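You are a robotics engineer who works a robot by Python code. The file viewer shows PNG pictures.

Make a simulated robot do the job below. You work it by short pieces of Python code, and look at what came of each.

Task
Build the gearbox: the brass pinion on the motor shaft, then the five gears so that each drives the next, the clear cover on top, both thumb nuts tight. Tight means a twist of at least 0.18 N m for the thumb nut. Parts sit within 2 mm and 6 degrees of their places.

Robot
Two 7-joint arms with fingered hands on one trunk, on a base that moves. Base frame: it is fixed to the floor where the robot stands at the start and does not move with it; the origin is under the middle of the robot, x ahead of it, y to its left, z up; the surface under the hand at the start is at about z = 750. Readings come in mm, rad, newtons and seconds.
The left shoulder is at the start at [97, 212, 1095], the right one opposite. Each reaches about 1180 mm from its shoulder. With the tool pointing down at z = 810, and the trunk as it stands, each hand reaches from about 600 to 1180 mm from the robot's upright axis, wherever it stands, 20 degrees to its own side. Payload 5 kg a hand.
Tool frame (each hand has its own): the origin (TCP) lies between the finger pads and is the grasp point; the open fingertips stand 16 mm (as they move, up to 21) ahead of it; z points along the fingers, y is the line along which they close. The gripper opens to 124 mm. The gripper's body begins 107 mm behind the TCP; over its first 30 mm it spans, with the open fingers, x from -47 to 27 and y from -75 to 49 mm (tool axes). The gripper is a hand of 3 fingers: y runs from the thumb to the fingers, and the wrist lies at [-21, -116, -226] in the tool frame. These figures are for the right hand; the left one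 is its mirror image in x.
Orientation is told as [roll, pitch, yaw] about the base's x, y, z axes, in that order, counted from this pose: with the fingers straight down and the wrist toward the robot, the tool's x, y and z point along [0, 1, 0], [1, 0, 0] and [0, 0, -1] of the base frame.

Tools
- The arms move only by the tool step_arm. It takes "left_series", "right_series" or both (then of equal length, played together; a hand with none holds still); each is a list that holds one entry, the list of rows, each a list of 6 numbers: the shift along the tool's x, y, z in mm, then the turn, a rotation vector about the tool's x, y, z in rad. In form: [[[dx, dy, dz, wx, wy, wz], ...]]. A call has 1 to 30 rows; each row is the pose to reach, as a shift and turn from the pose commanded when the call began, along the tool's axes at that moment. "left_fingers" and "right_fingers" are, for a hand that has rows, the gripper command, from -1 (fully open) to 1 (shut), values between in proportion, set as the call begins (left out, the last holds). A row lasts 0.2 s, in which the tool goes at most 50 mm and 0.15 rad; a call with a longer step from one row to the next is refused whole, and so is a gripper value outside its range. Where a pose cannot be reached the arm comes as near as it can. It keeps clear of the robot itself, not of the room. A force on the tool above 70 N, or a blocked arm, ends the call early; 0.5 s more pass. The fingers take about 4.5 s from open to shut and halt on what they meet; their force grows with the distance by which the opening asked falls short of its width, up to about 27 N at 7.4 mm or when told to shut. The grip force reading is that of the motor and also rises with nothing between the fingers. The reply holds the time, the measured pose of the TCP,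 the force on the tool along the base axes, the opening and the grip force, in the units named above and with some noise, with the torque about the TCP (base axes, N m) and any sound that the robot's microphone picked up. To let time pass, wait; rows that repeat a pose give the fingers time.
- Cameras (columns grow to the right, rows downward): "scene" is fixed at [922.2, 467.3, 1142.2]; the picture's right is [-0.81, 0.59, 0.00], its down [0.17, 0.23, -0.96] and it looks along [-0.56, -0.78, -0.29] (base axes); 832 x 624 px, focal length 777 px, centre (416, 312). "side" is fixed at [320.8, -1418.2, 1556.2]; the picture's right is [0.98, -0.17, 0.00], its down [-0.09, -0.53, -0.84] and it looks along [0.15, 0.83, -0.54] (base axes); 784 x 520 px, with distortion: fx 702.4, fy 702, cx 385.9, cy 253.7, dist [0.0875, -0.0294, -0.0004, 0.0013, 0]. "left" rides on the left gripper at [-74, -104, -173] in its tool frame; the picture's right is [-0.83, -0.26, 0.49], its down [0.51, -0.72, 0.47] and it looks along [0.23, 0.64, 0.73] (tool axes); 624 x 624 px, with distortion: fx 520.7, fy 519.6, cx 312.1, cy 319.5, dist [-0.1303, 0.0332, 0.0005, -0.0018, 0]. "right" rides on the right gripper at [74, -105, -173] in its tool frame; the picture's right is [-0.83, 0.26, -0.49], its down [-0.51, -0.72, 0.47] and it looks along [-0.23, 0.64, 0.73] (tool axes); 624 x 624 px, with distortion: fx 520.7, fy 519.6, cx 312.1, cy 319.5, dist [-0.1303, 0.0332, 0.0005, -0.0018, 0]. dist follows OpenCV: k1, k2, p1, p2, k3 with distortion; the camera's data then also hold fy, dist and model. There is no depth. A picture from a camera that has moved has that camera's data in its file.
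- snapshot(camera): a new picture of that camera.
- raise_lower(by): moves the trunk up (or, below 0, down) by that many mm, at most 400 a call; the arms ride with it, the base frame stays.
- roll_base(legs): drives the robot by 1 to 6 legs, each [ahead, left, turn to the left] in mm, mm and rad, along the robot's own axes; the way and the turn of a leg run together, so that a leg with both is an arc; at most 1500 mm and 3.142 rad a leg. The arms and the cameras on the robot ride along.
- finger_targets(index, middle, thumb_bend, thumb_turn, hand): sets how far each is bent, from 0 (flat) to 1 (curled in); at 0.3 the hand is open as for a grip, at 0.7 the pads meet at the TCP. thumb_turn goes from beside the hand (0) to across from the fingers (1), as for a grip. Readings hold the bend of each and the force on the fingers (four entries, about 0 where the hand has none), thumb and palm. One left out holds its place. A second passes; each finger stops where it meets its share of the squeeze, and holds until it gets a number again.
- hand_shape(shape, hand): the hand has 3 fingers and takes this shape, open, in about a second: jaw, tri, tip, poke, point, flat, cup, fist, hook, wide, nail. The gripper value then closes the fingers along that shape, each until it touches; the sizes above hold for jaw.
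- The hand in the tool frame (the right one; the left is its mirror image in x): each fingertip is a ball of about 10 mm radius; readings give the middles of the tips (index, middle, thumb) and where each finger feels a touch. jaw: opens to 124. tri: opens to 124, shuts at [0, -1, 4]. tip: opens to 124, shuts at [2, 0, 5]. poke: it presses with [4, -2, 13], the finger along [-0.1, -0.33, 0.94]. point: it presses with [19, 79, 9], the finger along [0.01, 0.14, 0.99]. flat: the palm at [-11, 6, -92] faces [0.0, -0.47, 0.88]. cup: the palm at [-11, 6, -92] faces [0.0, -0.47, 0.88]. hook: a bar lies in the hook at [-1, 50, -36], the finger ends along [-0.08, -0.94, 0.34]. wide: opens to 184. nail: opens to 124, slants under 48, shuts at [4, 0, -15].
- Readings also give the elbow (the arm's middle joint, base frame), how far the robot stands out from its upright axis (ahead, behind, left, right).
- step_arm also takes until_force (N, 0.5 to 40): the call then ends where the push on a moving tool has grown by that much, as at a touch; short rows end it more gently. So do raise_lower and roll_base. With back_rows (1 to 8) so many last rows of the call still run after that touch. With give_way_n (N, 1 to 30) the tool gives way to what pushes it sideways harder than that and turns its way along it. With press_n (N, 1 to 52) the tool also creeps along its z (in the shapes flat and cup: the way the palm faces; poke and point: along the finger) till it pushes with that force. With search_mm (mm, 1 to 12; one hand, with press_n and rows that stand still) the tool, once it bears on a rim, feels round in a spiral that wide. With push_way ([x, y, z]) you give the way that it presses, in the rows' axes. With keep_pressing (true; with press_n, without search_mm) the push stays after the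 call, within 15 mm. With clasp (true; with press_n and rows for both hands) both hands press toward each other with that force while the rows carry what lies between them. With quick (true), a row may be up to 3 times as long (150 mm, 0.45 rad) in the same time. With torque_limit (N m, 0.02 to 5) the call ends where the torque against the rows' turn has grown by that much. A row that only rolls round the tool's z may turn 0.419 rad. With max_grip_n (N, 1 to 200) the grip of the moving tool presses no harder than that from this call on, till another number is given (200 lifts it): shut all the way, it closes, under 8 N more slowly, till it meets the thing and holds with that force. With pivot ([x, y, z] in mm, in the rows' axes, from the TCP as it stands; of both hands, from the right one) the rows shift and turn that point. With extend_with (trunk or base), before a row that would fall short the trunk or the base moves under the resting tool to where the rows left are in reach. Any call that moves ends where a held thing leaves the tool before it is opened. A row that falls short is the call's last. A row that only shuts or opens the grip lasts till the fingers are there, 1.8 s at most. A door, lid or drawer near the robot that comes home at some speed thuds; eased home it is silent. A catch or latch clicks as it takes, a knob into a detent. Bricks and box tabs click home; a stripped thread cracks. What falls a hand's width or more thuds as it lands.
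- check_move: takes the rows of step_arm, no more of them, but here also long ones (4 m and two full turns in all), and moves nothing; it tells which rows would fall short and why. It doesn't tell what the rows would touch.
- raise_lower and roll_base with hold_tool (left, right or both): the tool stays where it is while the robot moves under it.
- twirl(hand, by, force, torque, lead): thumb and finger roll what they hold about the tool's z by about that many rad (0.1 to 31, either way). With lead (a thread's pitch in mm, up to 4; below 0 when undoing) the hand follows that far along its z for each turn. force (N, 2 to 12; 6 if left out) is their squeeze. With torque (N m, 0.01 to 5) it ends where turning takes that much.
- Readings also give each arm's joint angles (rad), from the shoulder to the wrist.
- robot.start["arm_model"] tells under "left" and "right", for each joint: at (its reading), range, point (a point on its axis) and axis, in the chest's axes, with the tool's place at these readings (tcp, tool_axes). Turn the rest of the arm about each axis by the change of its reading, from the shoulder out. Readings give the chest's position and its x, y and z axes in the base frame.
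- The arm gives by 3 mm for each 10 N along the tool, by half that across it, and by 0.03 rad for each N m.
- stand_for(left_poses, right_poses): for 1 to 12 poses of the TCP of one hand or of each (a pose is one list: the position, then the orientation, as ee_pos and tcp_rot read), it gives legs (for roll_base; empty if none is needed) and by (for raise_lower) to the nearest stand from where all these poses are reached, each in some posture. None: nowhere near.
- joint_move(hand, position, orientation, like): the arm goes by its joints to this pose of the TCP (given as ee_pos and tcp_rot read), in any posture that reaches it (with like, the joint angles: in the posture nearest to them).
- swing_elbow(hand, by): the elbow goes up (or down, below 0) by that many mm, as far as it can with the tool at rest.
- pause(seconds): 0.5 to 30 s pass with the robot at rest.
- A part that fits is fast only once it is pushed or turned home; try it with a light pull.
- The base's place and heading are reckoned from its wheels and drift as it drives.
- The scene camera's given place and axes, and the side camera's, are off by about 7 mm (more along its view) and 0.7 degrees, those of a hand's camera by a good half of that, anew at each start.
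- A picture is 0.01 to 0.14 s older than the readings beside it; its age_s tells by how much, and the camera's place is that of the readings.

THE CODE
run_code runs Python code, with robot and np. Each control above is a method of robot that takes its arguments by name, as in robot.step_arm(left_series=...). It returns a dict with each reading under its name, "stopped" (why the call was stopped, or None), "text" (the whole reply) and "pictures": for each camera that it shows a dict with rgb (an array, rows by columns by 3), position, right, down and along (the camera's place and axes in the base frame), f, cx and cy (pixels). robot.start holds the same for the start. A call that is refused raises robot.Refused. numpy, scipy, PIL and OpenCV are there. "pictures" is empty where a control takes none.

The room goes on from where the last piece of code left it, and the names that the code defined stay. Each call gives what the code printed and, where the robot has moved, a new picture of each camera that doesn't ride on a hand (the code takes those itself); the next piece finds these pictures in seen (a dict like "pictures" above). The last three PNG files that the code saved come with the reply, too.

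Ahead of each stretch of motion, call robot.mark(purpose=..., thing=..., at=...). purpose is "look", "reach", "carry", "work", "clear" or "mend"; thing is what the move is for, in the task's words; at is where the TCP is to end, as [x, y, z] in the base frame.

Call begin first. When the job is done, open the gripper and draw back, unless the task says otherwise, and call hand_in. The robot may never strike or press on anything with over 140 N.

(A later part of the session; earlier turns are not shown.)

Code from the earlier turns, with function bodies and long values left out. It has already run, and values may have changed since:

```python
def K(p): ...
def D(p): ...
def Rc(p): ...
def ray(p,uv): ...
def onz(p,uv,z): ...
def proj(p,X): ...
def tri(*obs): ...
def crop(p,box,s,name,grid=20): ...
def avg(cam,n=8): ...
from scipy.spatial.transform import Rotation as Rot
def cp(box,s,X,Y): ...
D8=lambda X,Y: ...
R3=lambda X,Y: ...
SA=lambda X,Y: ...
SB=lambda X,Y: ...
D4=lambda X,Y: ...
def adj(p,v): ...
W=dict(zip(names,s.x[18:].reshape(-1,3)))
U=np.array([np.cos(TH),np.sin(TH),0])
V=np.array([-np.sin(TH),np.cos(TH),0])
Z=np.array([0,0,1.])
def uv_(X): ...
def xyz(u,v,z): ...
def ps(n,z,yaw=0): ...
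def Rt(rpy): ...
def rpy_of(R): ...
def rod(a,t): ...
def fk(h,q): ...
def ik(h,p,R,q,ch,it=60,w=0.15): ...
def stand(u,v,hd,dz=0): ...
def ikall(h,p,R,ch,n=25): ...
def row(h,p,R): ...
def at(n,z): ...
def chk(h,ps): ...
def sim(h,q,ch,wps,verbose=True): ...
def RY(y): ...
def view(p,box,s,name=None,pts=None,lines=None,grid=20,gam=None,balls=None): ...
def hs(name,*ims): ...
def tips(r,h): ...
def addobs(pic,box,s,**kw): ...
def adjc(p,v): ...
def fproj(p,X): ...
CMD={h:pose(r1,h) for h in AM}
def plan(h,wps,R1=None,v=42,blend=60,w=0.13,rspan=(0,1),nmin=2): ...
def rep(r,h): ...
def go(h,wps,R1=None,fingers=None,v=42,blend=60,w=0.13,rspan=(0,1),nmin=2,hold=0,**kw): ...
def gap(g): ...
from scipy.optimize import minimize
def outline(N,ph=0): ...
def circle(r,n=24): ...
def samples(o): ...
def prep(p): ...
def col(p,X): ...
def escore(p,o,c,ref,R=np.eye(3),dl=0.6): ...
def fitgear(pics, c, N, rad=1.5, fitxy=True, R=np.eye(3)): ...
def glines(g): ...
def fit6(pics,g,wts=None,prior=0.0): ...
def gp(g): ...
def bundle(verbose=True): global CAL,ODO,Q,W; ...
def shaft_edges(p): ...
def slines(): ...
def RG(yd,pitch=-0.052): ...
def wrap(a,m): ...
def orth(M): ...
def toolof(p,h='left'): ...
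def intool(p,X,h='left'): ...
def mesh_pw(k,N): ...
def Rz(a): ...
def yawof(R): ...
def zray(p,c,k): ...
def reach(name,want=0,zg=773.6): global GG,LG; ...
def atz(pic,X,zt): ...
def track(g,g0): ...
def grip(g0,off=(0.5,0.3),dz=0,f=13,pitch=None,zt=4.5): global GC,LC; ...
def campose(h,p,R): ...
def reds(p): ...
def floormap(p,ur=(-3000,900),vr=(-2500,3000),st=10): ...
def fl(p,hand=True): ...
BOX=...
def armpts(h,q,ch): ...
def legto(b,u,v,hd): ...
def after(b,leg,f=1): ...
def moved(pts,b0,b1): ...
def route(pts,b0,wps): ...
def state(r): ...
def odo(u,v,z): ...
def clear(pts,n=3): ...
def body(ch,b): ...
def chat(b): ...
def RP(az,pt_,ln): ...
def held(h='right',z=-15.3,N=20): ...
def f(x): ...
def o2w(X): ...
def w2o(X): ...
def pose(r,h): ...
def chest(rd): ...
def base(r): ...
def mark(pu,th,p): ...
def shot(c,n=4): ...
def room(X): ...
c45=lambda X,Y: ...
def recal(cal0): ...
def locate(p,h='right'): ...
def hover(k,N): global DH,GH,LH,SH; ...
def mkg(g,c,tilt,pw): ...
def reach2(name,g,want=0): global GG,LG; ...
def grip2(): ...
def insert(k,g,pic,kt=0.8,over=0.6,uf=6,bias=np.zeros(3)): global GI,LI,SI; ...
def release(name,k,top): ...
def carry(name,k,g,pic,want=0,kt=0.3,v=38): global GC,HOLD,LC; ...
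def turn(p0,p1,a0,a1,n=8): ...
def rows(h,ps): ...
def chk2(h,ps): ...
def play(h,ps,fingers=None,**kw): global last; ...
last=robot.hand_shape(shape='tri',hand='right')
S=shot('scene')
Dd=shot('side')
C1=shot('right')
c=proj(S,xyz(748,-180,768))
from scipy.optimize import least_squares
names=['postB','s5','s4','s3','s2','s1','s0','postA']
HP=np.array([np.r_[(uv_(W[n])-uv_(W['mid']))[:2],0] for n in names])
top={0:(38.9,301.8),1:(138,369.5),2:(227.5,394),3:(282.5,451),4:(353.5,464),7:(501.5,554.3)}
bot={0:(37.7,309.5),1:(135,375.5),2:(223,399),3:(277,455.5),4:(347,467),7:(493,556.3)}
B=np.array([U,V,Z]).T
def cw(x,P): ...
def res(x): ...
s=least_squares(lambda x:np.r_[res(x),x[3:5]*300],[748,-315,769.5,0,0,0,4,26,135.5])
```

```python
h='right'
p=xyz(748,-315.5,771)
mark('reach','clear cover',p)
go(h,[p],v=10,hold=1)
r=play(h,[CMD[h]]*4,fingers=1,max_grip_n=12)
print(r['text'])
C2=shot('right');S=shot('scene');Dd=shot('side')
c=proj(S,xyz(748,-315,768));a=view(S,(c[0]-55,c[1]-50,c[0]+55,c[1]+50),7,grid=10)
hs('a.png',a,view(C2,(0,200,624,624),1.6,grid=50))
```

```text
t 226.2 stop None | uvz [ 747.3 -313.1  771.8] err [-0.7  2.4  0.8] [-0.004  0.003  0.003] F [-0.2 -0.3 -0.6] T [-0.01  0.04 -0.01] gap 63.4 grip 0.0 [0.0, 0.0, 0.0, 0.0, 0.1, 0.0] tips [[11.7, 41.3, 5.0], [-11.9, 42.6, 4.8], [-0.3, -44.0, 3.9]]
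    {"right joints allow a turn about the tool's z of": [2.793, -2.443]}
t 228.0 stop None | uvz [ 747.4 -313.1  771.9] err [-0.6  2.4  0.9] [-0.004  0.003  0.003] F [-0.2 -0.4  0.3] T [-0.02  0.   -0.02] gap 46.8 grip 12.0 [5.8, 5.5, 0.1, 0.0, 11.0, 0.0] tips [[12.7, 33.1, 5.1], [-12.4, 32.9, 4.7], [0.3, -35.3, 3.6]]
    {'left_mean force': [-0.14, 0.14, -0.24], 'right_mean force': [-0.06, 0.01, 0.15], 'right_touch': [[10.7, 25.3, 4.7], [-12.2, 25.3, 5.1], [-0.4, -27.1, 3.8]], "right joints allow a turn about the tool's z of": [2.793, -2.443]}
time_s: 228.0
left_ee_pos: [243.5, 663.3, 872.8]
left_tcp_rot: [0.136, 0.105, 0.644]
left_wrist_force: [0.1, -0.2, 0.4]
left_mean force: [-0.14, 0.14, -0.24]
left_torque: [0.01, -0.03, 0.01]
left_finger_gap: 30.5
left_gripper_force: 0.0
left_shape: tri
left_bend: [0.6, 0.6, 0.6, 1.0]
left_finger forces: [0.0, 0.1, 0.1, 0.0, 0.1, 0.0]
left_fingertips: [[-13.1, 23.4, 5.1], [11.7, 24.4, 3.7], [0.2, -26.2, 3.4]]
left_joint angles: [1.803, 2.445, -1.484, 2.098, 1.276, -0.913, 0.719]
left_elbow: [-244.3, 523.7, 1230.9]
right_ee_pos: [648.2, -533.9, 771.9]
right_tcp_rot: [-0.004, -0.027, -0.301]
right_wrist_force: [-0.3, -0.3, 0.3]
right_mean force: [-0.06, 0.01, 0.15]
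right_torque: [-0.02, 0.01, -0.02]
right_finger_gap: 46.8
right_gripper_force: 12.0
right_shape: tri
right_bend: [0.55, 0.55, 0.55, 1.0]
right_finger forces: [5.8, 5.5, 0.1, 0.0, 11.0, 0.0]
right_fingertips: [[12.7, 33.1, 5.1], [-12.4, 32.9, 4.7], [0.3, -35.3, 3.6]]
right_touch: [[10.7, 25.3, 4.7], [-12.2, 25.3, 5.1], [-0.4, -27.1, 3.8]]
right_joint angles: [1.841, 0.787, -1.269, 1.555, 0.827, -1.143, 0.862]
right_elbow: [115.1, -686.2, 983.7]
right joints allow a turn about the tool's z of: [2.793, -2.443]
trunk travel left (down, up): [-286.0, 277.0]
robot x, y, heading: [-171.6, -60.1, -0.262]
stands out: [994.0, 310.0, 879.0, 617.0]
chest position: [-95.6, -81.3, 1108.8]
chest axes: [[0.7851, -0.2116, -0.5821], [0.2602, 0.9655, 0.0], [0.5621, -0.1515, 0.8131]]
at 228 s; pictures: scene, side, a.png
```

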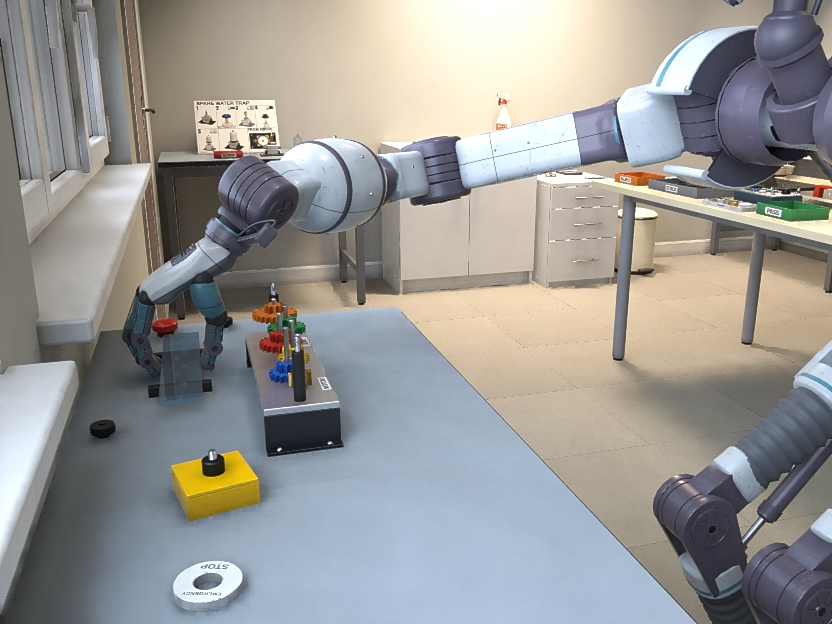

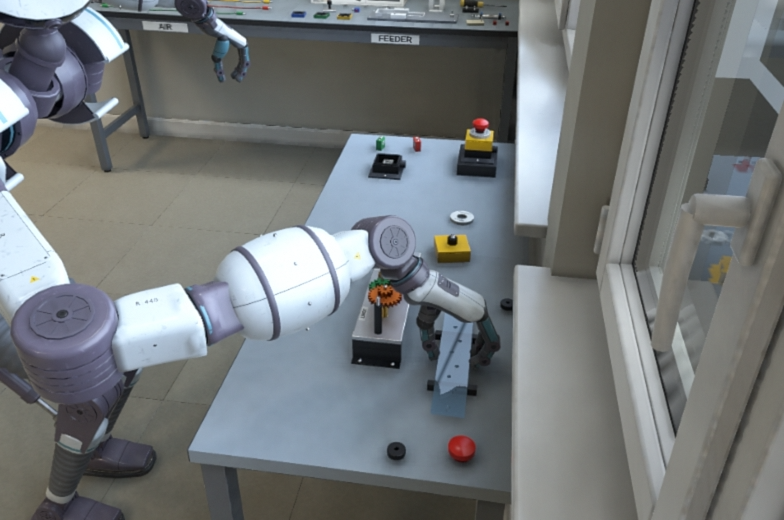

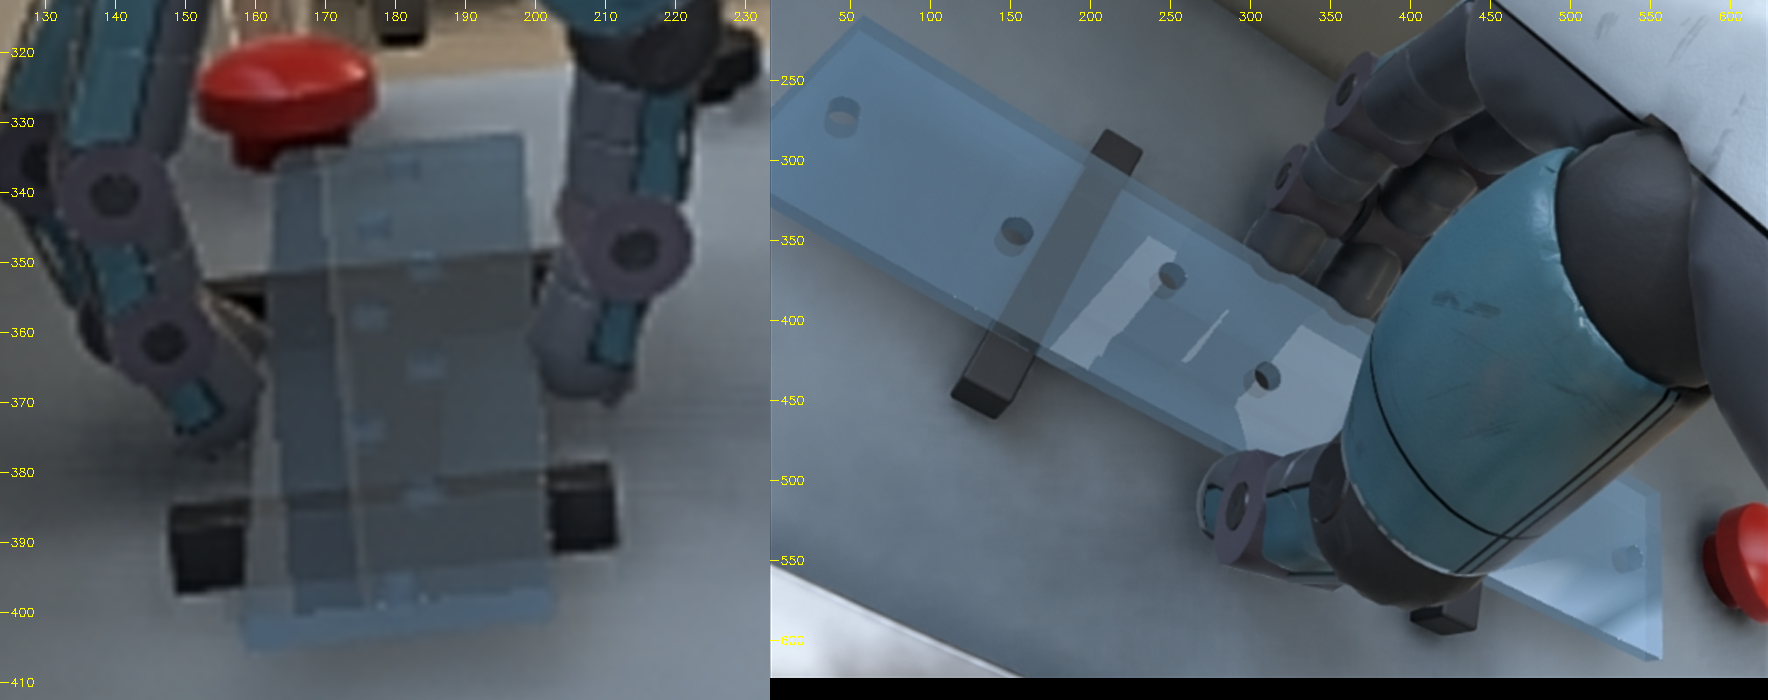

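```python
print(BOX)
CT,CW_,CL=5.8,26.2,134.9
def cov_edges(rh=3.7):
    X=[];T=[]
    for z in (0,-CT):
        for k in range(8):
            t=np.linspace(0,2*np.pi,20,endpoint=False);X.append(HP[k]+np.c_[rh*np.cos(t),rh*np.sin(t),0*t+z]);T.append(np.c_[-np.sin(t),np.cos(t),0*t])
        for s_ in(-1,1):
            t=np.linspace(-CL+2,CL-2,70);X.append(np.c_[0*t+s_*CW_,t,0*t+z]);T.append(np.tile([0,1.,0],(70,1)))
            t=np.linspace(-CW_+2,CW_-2,20);X.append(np.c_[t,0*t+s_*CL,0*t+z]);T.append(np.tile([1.,0,0],(20,1)))
    return np.vstack(X),np.vstack(T)
def cov_lines(c,R,rh=3.7):
    L=[]
    for z in(0,-CT):
        L+=[c+(HP[k]+circle(rh)+[0,0,z])@R.T for k in range(8)]
        q=np.array([[-CW_,-CL,z],[CW_,-CL,z],[CW_,CL,z],[-CW_,CL,z],[-CW_,-CL,z]])
        L+=[c+np.linspace(q[i],q[i+1],20)@R.T for i in range(4)]
    return L
def vis_r(uv): 
    x,y=uv.T
    return (uv.min(1)>3)&(uv.max(1)<620)&(((x<295))|((x<365)&(y>395)&(y<470))|((x>455)&(y>560-(x-455)*.85+6)))&~((x>260)&(x<460)&(y>475))
def fitcov(p,c,R,wide=(3,1.5,.7)):
    X,T=cov_edges();uv=fproj(p,c+X@R.T);ok=vis_r(uv);X,T=X[ok],T[ok]
    from scipy.ndimage import gaussian_filter,map_coordinates
    x=np.zeros(6)
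    for sg in wide:
        im=p['rgb'].astype(float);gx=np.stack([gaussian_filter(im[...,i],sg,order=(0,1)) for i in range(3)]);gy=np.stack([gaussian_filter(im[...,i],sg,order=(1,0)) for i in range(3)])
        def sc(x):
            Rn=Rot.from_rotvec(x[3:]/80).as_matrix()@R;a=fproj(p,c+x[:3]+X@Rn.T);b=fproj(p,c+x[:3]+(X+.1*T)@Rn.T)-a;b/=np.linalg.norm(b,axis=1)[:,None]
            g=np.array([map_coordinates(gx[i],a.T[::-1],order=1)*b[:,1]-map_coordinates(gy[i],a.T[::-1],order=1)*b[:,0] for i in range(3)])
            return -np.log1p(np.linalg.norm(g,axis=0)*sg/2).sum()
        x=minimize(sc,x,method='Powell',options=dict(xtol=.01,ftol=1e-5)).x if 0 else minimize(sc,x,method='Nelder-Mead',options=dict(initial_simplex=x+np.vstack([np.zeros(6),.5*sg*np.eye(6)]),xatol=.01,fatol=.01,maxfev=2500)).x
    return c+x[:3],Rot.from_rotvec(x[3:]/80).as_matrix()@R
t_,R_=toolof(C2,h);print(uv_(t_))
c0=t_+R_@[-2.6,-1,1.3];c,R=fitcov(C2,c0,B@Rz(np.pi))
CIN=(R_.T@(c-t_),R_.T@R);print(CIN[0].round(2),CIN[1].round(4),uv_(c).round(1),Rot.from_matrix(B.T@R@Rz(np.pi)).as_rotvec().round(4))
view(C2,(0,200,624,624),2.5,'a.png',lines=cov_lines(c,R),grid=50);
```

```text
{'table': (377, 880, -555, 635, 640, 752), 'tlegL': (385, 425, 575, 615, 0, 750), 'tlegR': (385, 425, -535, -495, 0, 750), 'gearbox': (574, 658, -340, -40, 750, 875), 'wall': (884, 1000, -3000, 3000, 0, 2500), 'sill': (835, 900, -38, 1500, 845, 877), 'bench': (-1130, 880, 1660, 2200, 660, 780), 'items': (-1130, 880, 1720, 2200, 780, 950), 'bleg': (820, 865, 1678, 1725, 0, 700), 'bleg2': (820, 865, 2098, 2145, 0, 700), 'bar': (835, 870, 1700, 2120, 163, 200), 'back': (-3000, 900, 2185, 2400, 0, 2500), 'bench2': (-1750, -950, -2050, 630, 0, 900)}
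[ 746.903 -314.926  771.795]
[-2.47 -1.62  0.91] [[ 0.005 -1.    -0.008]
 [-0.999 -0.005  0.042]
 [-0.042  0.008 -0.999]] [ 745.3 -317.4  770.9] [ 0.003  0.014 -0.003]
at 228 s; pictures: a.png
```

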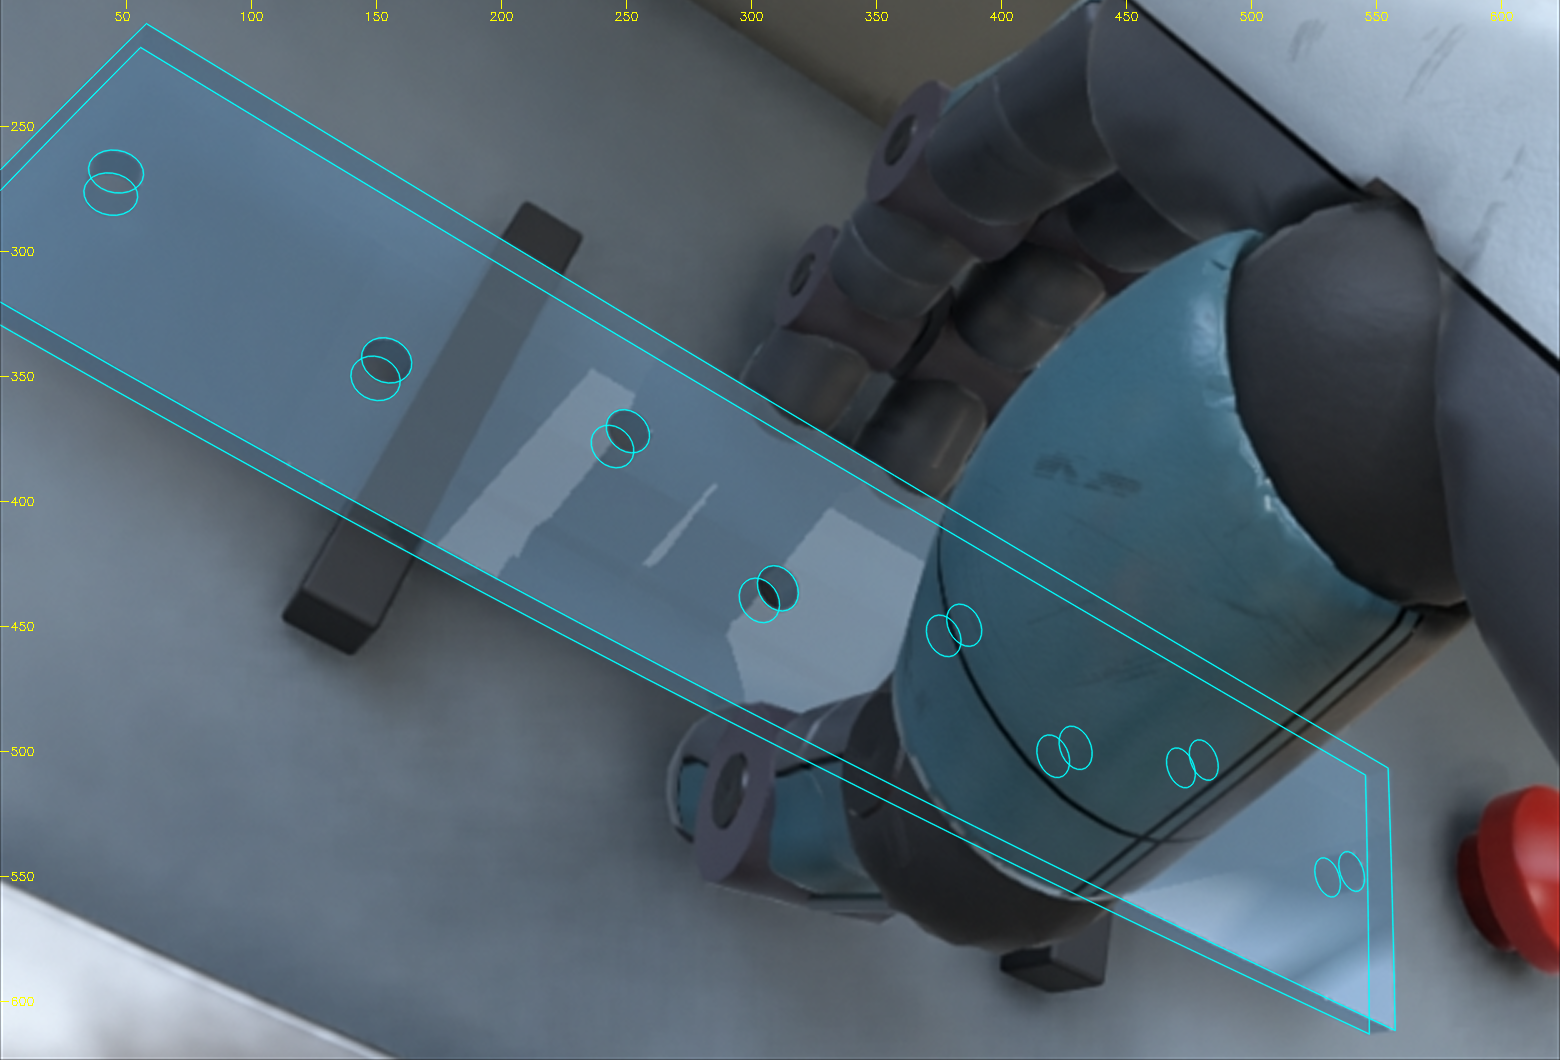

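```python
mark('carry','clear cover',at('mid',864))
r=go(h,[xyz(748,-315.5,830),xyz(728,-305,895)],v=24,blend=30)
C3=shot('right')
t_,R_=toolof(C3,h);c,R=fitcov(C3,t_+R_@CIN[0],R_@CIN[1],wide=(1.5,.7))
CIN3=(R_.T@(c-t_),R_.T@R);print(CIN3[0].round(2),Rot.from_matrix(CIN3[1]@CIN[1].T).as_rotvec().round(4))
view(C3,(0,0,624,624),2,'a.png',lines=cov_lines(c,R),grid=50)
def ease(n):
    k=np.arange(n)+.5;sp=np.minimum(1,np.minimum(k/2.5,(n-k)/3.));return np.cumsum(sp)/sp.sum()
p0=CMD[h][0];pm=xyz(660,-280,908);p1=xyz(615.2,-190.3,893)
ps=[((1-t)**2*p0+2*t*(1-t)*pm+t*t*p1,RG(180*t,-0.03)) for t in ease(27)]
print(chk2(h,ps))
q=np.array(r['right_joint angles']);ch=chest(r)
for i,(p,R) in enumerate(ps):
    q,e,m,el=ik(h,p,R,q,ch,it=14,w=.1)
    if i%3==2: print(i,uv_(p).round(),q.round(2),round(e,1),round(m,2),clear(armpts(h,q,ch)))
```

```text
t 230.3 stop None | uvz [ 727.7 -305.1  895.6] err [-0.3 -0.1  0.6] [-0.004  0.003  0.003] F [-0.5  0.7 -0.8] T [ 0.02 -0.02 -0.04] gap 46.9 grip 11.7 [5.9, 5.1, 0.0, 0.0, 10.9, 0.0] tips [[12.7, 33.1, 5.1], [-12.4, 32.9, 4.7], [0.3, -35.3, 3.6]]
    {'right_touch': [[11.7, 24.8, 5.0], [-11.9, 24.9, 4.7], [-1.0, -26.4, 4.1]], "right joints allow a turn about the tool's z of": [2.618, -3.142]}
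[-2.52 -1.7   0.84] [ 0.002  0.011 -0.   ]
every row is in reach
2 [ 718. -301.  897.] [ 1.97  0.84 -1.2   1.65  1.06 -1.21  0.6 ] 0.0 0.8 [(102, 'wall', 'rpalm'), (120, 'gearbox', 'rpalm'), (215, 'table', 'rpalm')]
5 [ 702. -293.  899.] [ 1.94  0.86 -1.14  1.61  1.33 -1.13  0.12] 0.0 0.88 [(113, 'gearbox', 'rpalm'), (119, 'wall', 'rpalm'), (217, 'table', 'rpalm')]
8 [ 687. -282.  900.] [ 1.91  0.83 -1.08  1.52  1.59 -1.2  -0.37] 0.0 0.81 [(106, 'gearbox', 'rpalm'), (139, 'wall', 'rpalm'), (212, 'table', 'relbow')]
11 [ 672. -270.  901.] [ 1.9   0.75 -1.04  1.4   1.77 -1.37 -0.78] 0.0 0.64 [(99, 'gearbox', 'rpalm'), (151, 'wall', 'rwrist'), (194, 'table', 'relbow')]
14 [ 658. -256.  901.] [ 1.94  0.67 -1.06  1.28  1.9  -1.57 -1.13] 0.0 0.43 [(96, 'gearbox', 'rpalm'), (123, 'wall', 'rwrist'), (190, 'table', 'relbow')]
17 [ 645. -240.  900.] [ 2.02  0.59 -1.17  1.18  2.   -1.75 -1.46] 0.0 0.25 [(95, 'gearbox', 'rpalm'), (96, 'wall', 'rwrist'), (207, 'table', 'relbow')]
20 [ 633. -221.  898.] [ 2.11  0.51 -1.35  1.11  2.09 -1.9  -1.78] 0.0 0.11 [(82, 'wall', 'rwrist'), (93, 'gearbox', 'rpalm'), (216, 'table', 'rpalm')]
23 [ 621. -201.  895.] [ 2.21  0.42 -1.55  1.08  2.13 -2.   -2.11] 0.0 0.01 [(83, 'wall', 'rwrist'), (90, 'gearbox', 'rpalm'), (213, 'table', 'rpalm')]
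26 [ 615. -190.  893.] [ 2.28  0.38 -1.69  1.09  2.17 -2.01 -2.3 ] 1.7 0.0 [(88, 'gearbox', 'rpalm'), (91, 'wall', 'rwrist'), (211, 'table', 'rpalm')]
at 230 s; pictures: scene, side, a.png
```

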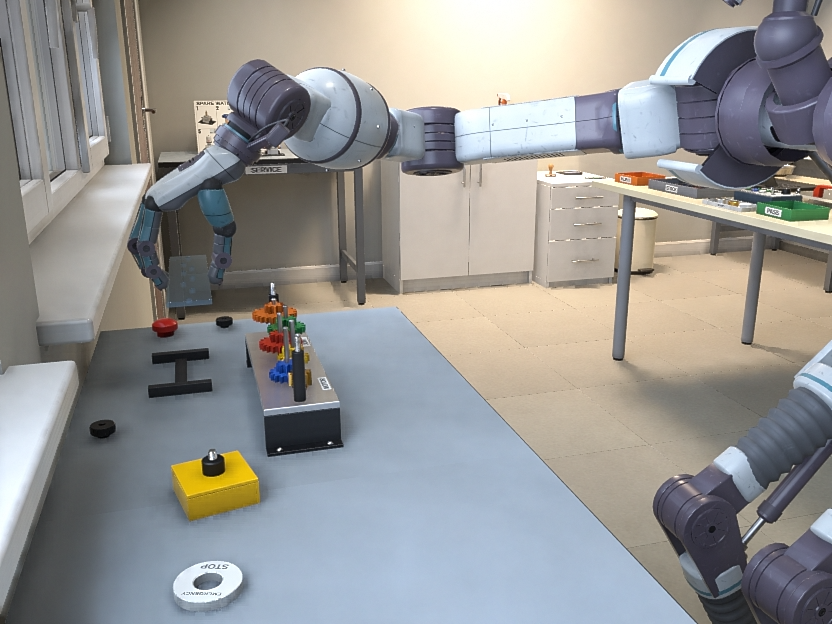

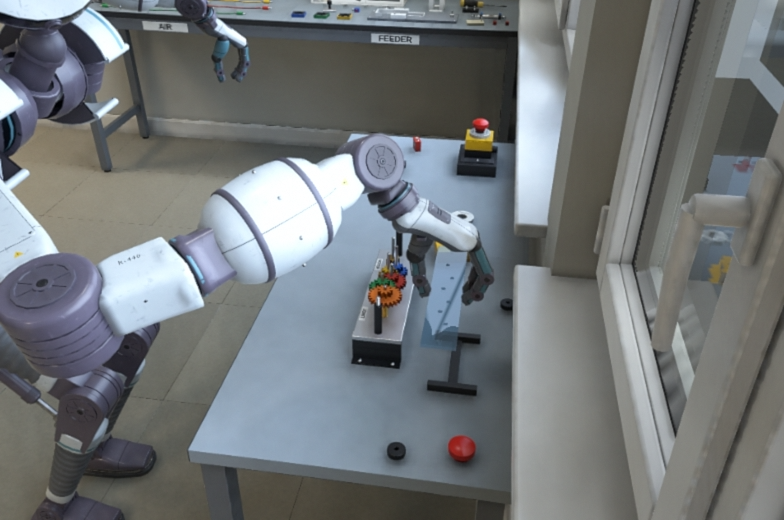

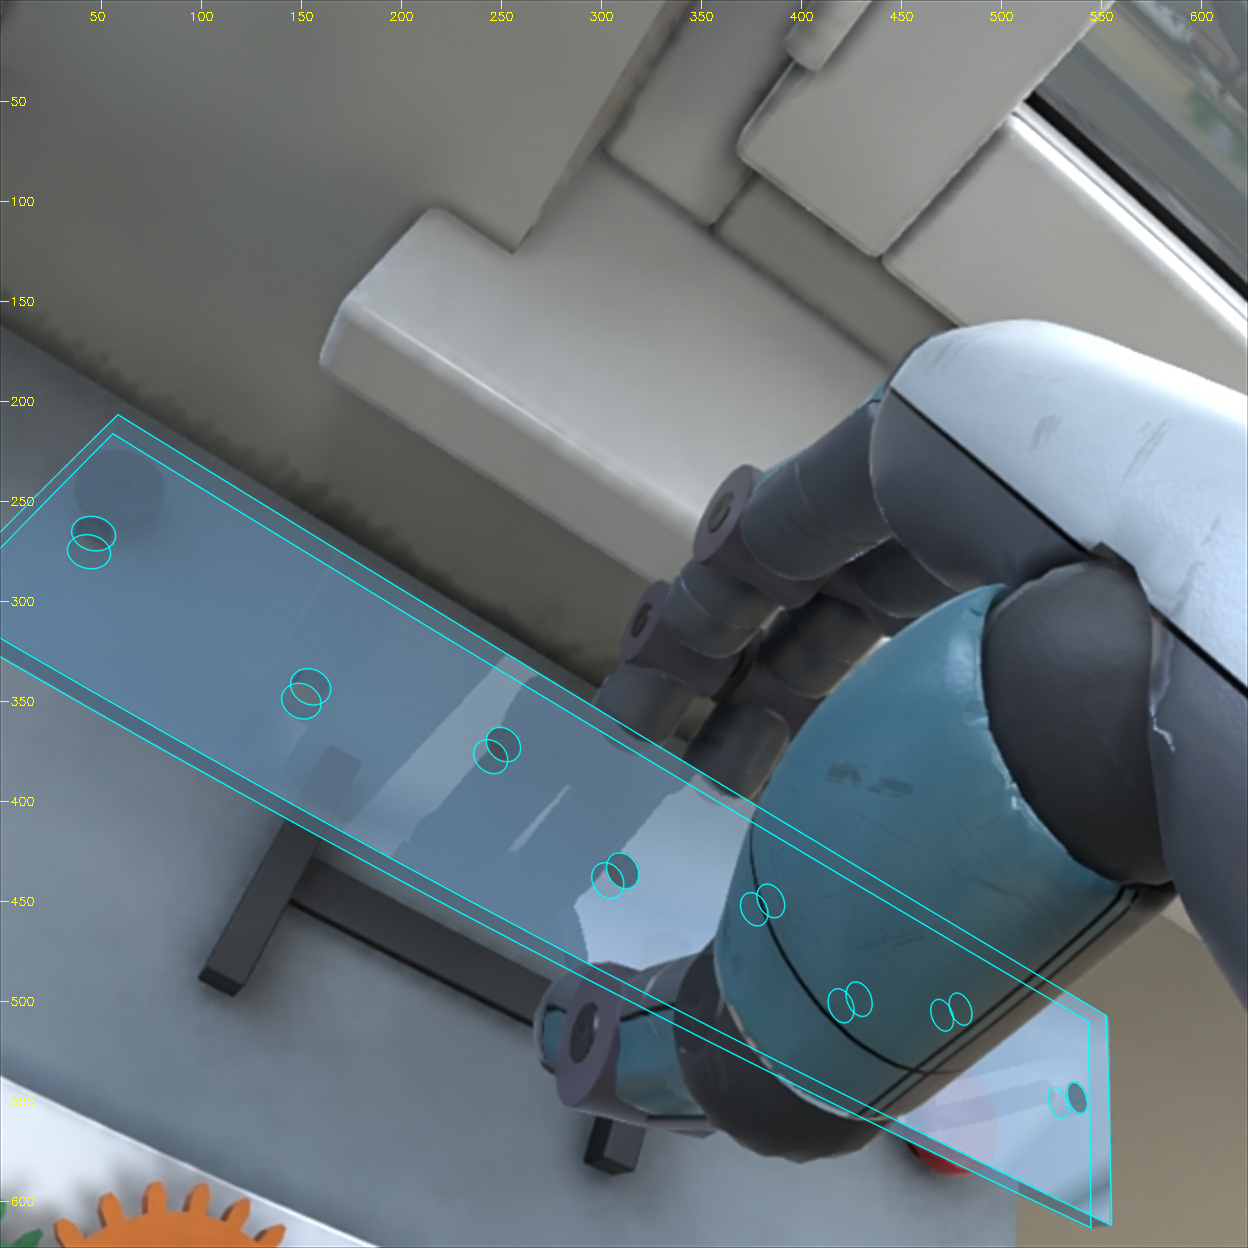

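```python
r=play(h,ps+[ps[-1]]*3)
print(r['right_joint angles'],r["right joints allow a turn about the tool's z of"])
C4=shot('right');S=shot('scene');Dd=shot('side')
t_,R_=toolof(C4,h);c,R=fitcov(C4,t_+R_@CIN3[0],R_@CIN3[1],wide=(3,1.5,.7))
CIN4=(R_.T@(c-t_),R_.T@R);print(CIN4[0].round(2),Rot.from_matrix(CIN4[1]@CIN[1].T).as_rotvec().round(4),uv_(c).round(1),Rot.from_matrix(B.T@R).as_rotvec().round(4))
view(C4,(0,150,624,624),2.6,'a.png',lines=cov_lines(c,R),pts=[W[n] for n in names],grid=50);
```

```text
t 236.3 stop None | uvz [ 614.4 -189.9  893.2] err [-0.8  0.4  0.2] [-0.     0.006  0.002] F [-0.5 -0.8 -0.8] T [-0.02  0.    0.01] gap 46.9 grip 12.0 [5.8, 5.2, 0.0, 0.0, 11.0, 0.1] tips [[12.7, 33.1, 5.1], [-12.4, 32.9, 4.7], [0.3, -35.3, 3.6]]
    {'left_mean force': [0.19, 0.07, -0.31], 'right_mean force': [-0.01, 0.14, -1.44], 'right_touch': [[12.5, 25.3, 5.3], [-12.6, 25.2, 5.0], [0.5, -26.8, 4.2]], "right joints allow a turn about the tool's z of": [5.411, -0.698]}
[2.286, 0.38, -1.716, 1.089, 2.185, -2.005, -2.307] [5.411, -0.698]
[-2.36 -1.48  1.13] [-0.003  0.008  0.   ] [ 615.2 -188.   892.8] [-0.014 -0.005 -0.003]
at 236 s; pictures: scene, side, a.png
```

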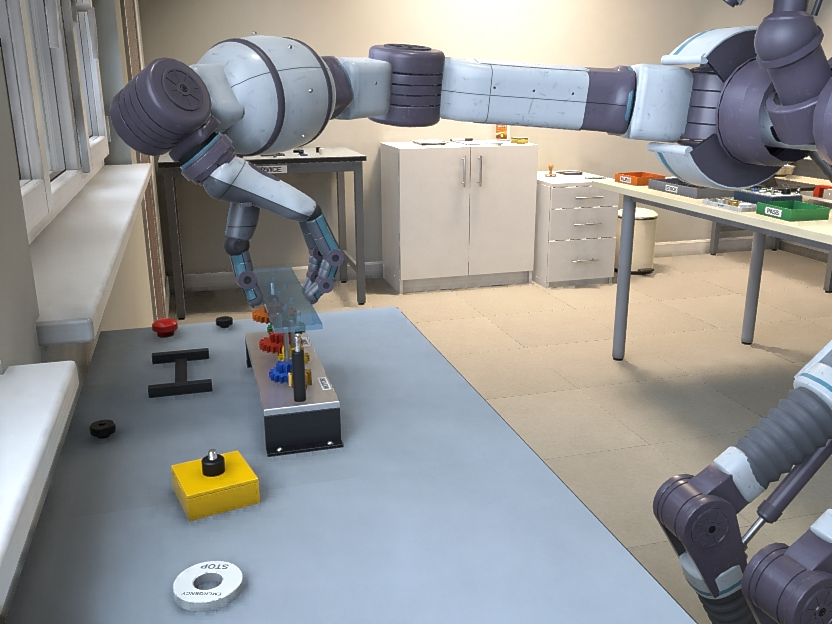

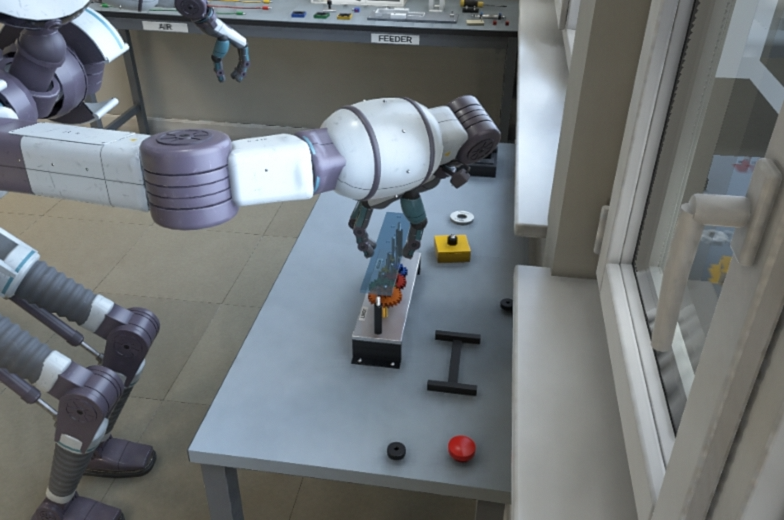

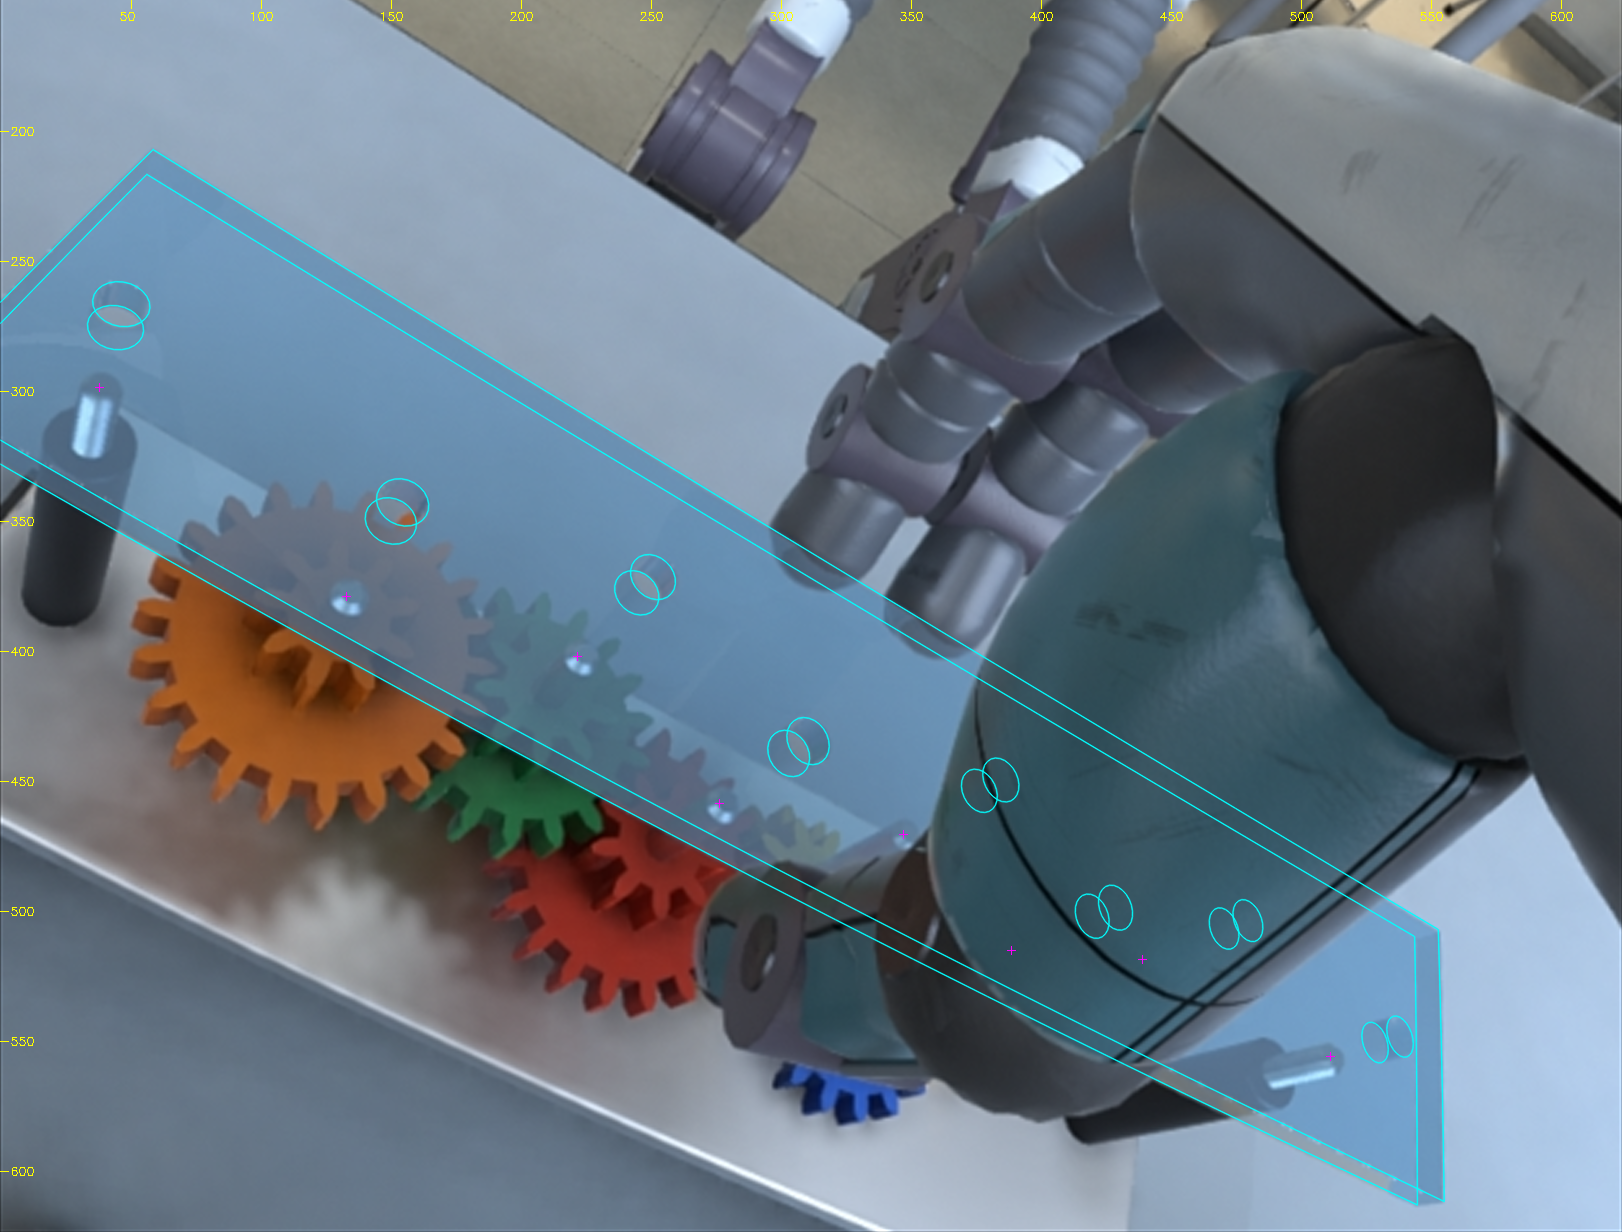

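```python
def studl(n,zs=(858.5,872.5)):
    L=[np.array([at(n,800),at(n,900)])]+[at(n,z)+circle(2.9) for z in zs]+[at(n,858.5)+circle(7),at(n,800.5)+circle(7)]
    return L
C4=shot('right',8)
L=studl('postA')+studl('postB')
a=view(C4,(0,245,90,400),6,lines=L+cov_lines(c,R),grid=10);b=view(C4,(405,520,560,610),6,lines=L+cov_lines(c,R),grid=10);b0=view(C4,(405,520,560,585),6,grid=10)
hs('a.png',a,np.vstack([b,b0]))
q=proj(S,at('mid',880));a=view(S,(q[0]-45,q[1]-45,q[0]+45,q[1]+60),8,lines=L+cov_lines(c,R),grid=10);b=view(S,(q[0]-45,q[1]-45,q[0]+45,q[1]+60),8,grid=10)
hs('b.png',a,b)
q=proj(Dd,at('mid',880));a=view(Dd,(q[0]-45,q[1]-50,q[0]+35,q[1]+60),8,lines=L+cov_lines(c,R),grid=10);b=view(Dd,(q[0]-45,q[1]-50,q[0]+35,q[1]+60),8,grid=10)
hs('c.png',a,b);
```

```text
at 236 s; pictures: a.png, b.png, c.png
```

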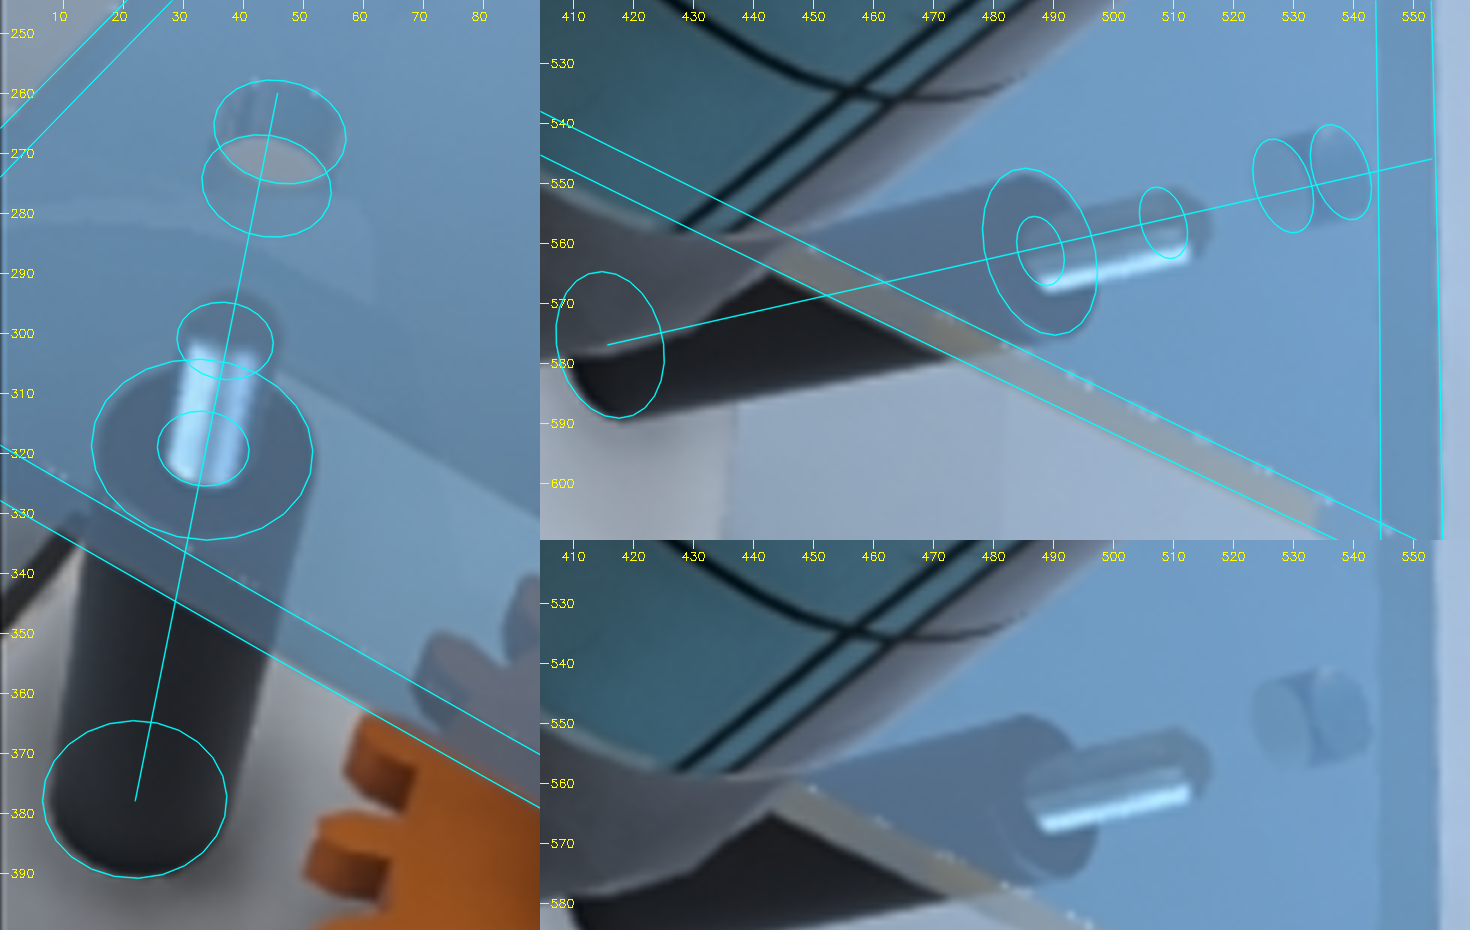

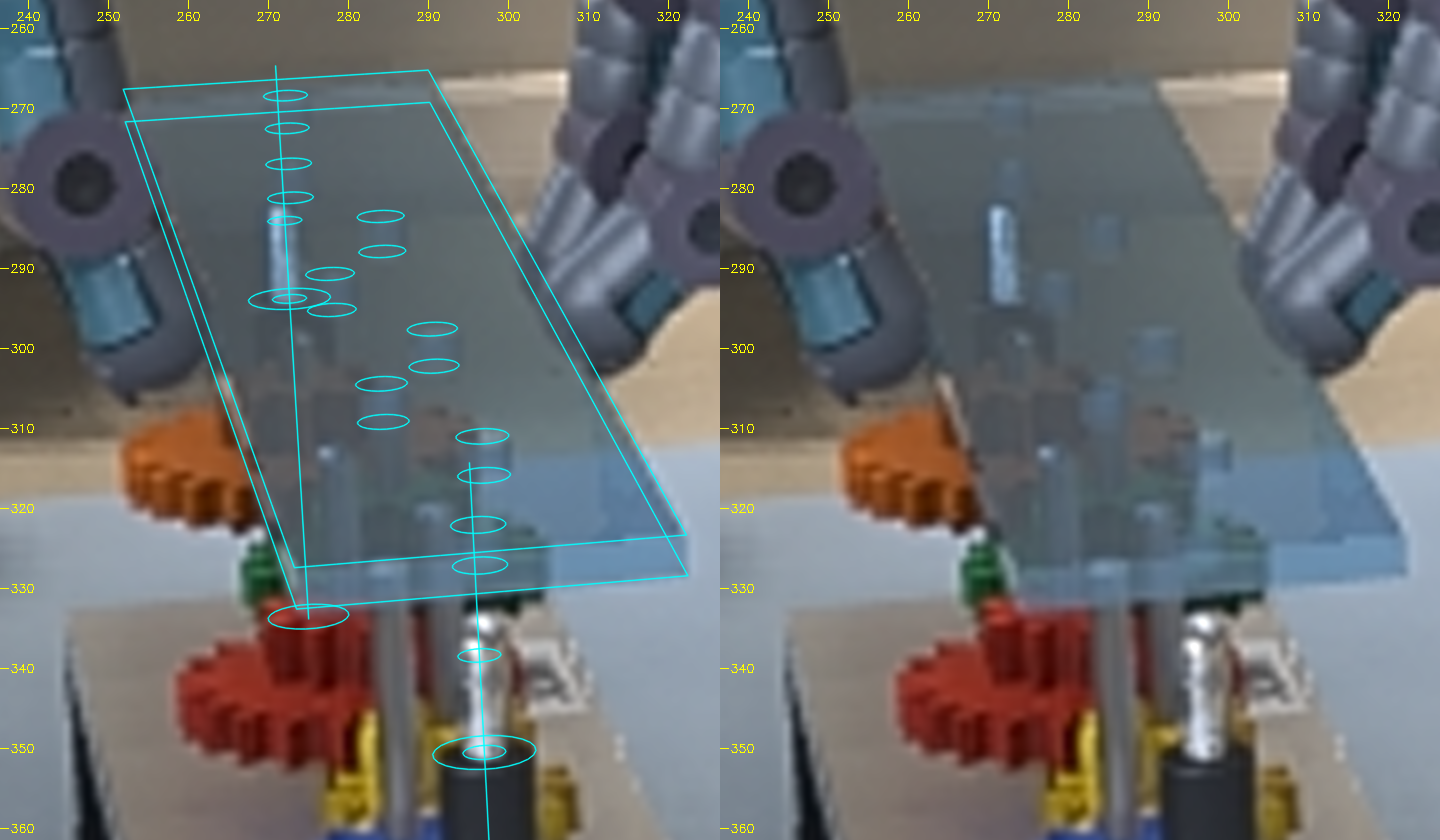

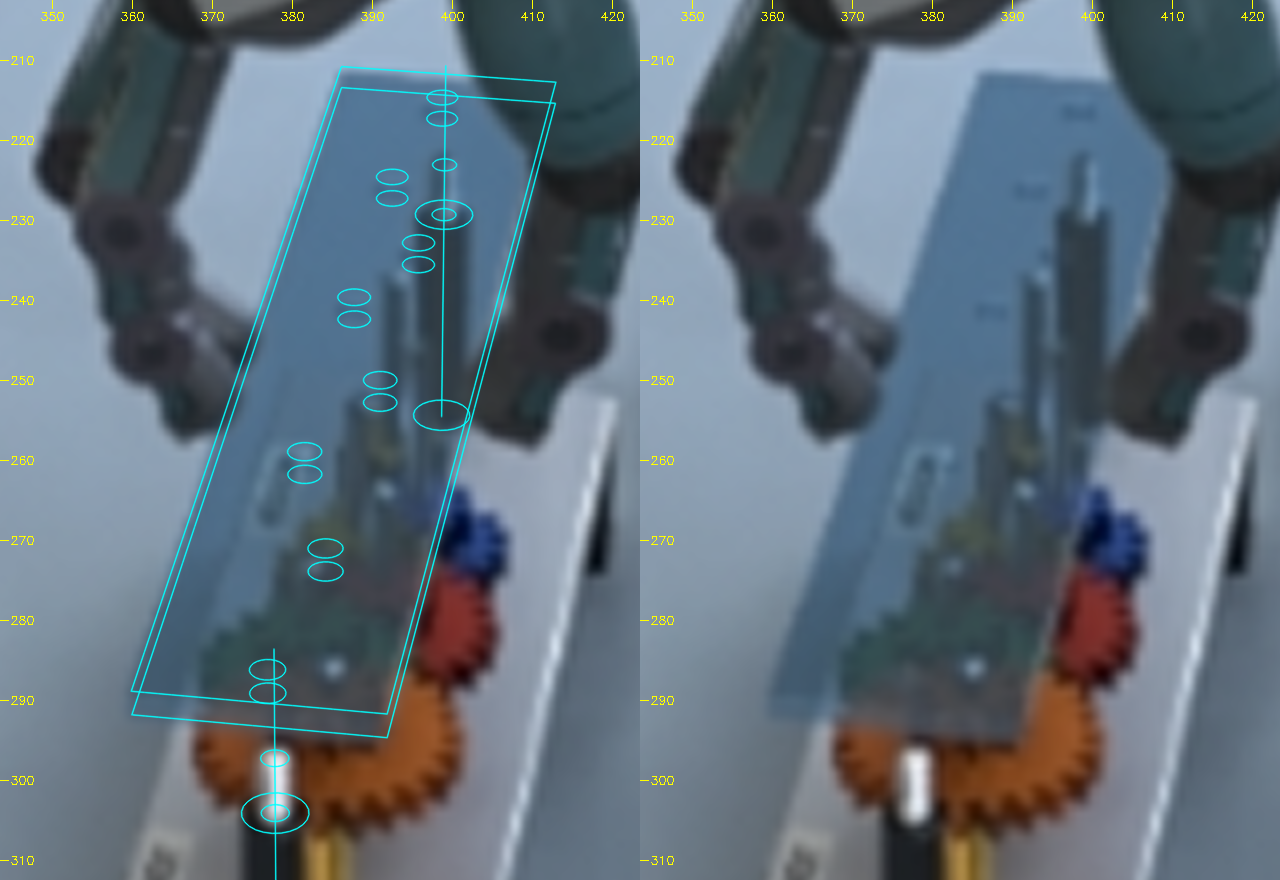

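```python
def rotu(a): return Rot.from_rotvec(B@np.array(a,float)).as_matrix()
Rn=rotu([0.012,0.003,0.002])@CMD[h][1]
r=go(h,[xyz(616.6,-190.3,883)],Rn,v=6,hold=2)
def covlook():
    global C4,S,Dd,c,R,CIN4
    C4=shot('right',6);S=shot('scene');Dd=shot('side')
    t_,R_=toolof(C4,h);c,R=fitcov(C4,t_+R_@CIN4[0],R_@CIN4[1],wide=(1.5,.7))
    CIN4=(R_.T@(c-t_),R_.T@R);print(CIN4[0].round(2),Rot.from_matrix(CIN4[1]@CIN[1].T).as_rotvec().round(4),uv_(c).round(1),Rot.from_matrix(B.T@R).as_rotvec().round(4))
    L=studl('postA')+studl('postB')
    a=view(C4,(5,245,85,325),8,lines=L+cov_lines(c,R),grid=10);a0=view(C4,(5,245,85,325),8,grid=10);b=view(C4,(480,525,560,585),8,lines=L+cov_lines(c,R),grid=10);b0=view(C4,(480,525,560,585),8,grid=10)
    hs('a.png',np.vstack([a,b]),np.vstack([a0,b0]))
    q=proj(S,at('mid',875));a=view(S,(q[0]-45,q[1]-45,q[0]+45,q[1]+60),8,lines=L+cov_lines(c,R),grid=10);b=view(S,(q[0]-45,q[1]-45,q[0]+45,q[1]+60),8,grid=10)
    hs('b.png',a,b)
covlook()
```

```text
t 237.2 stop None | uvz [ 617.5 -189.1  883.8] err [0.9 1.2 0.8] [-0.004  0.001 -0.001] F [ 0.3 -0.3 -0.9] T [-0.    0.04 -0.01] gap 46.9 grip 11.8 [5.8, 5.2, 0.0, 0.1, 11.0, 0.0] tips [[12.7, 33.1, 5.1], [-12.4, 32.9, 4.7], [0.3, -35.3, 3.6]]
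    {'left_mean force': [0.27, 0.24, -0.22], 'right_mean force': [-0.09, -0.1, -1.34], 'right_touch': [[12.2, 24.9, 3.7], [-12.7, 25.1, 5.0], [0.3, -26.2, 4.5]], "right joints allow a turn about the tool's z of": [5.411, -0.698]}
[-2.38 -1.52  1.08] [-0.004  0.009 -0.   ] [ 617.8 -186.3  882.8] [-0.007 -0.005 -0.004]
at 237 s; pictures: scene, side, a.png, b.png
```

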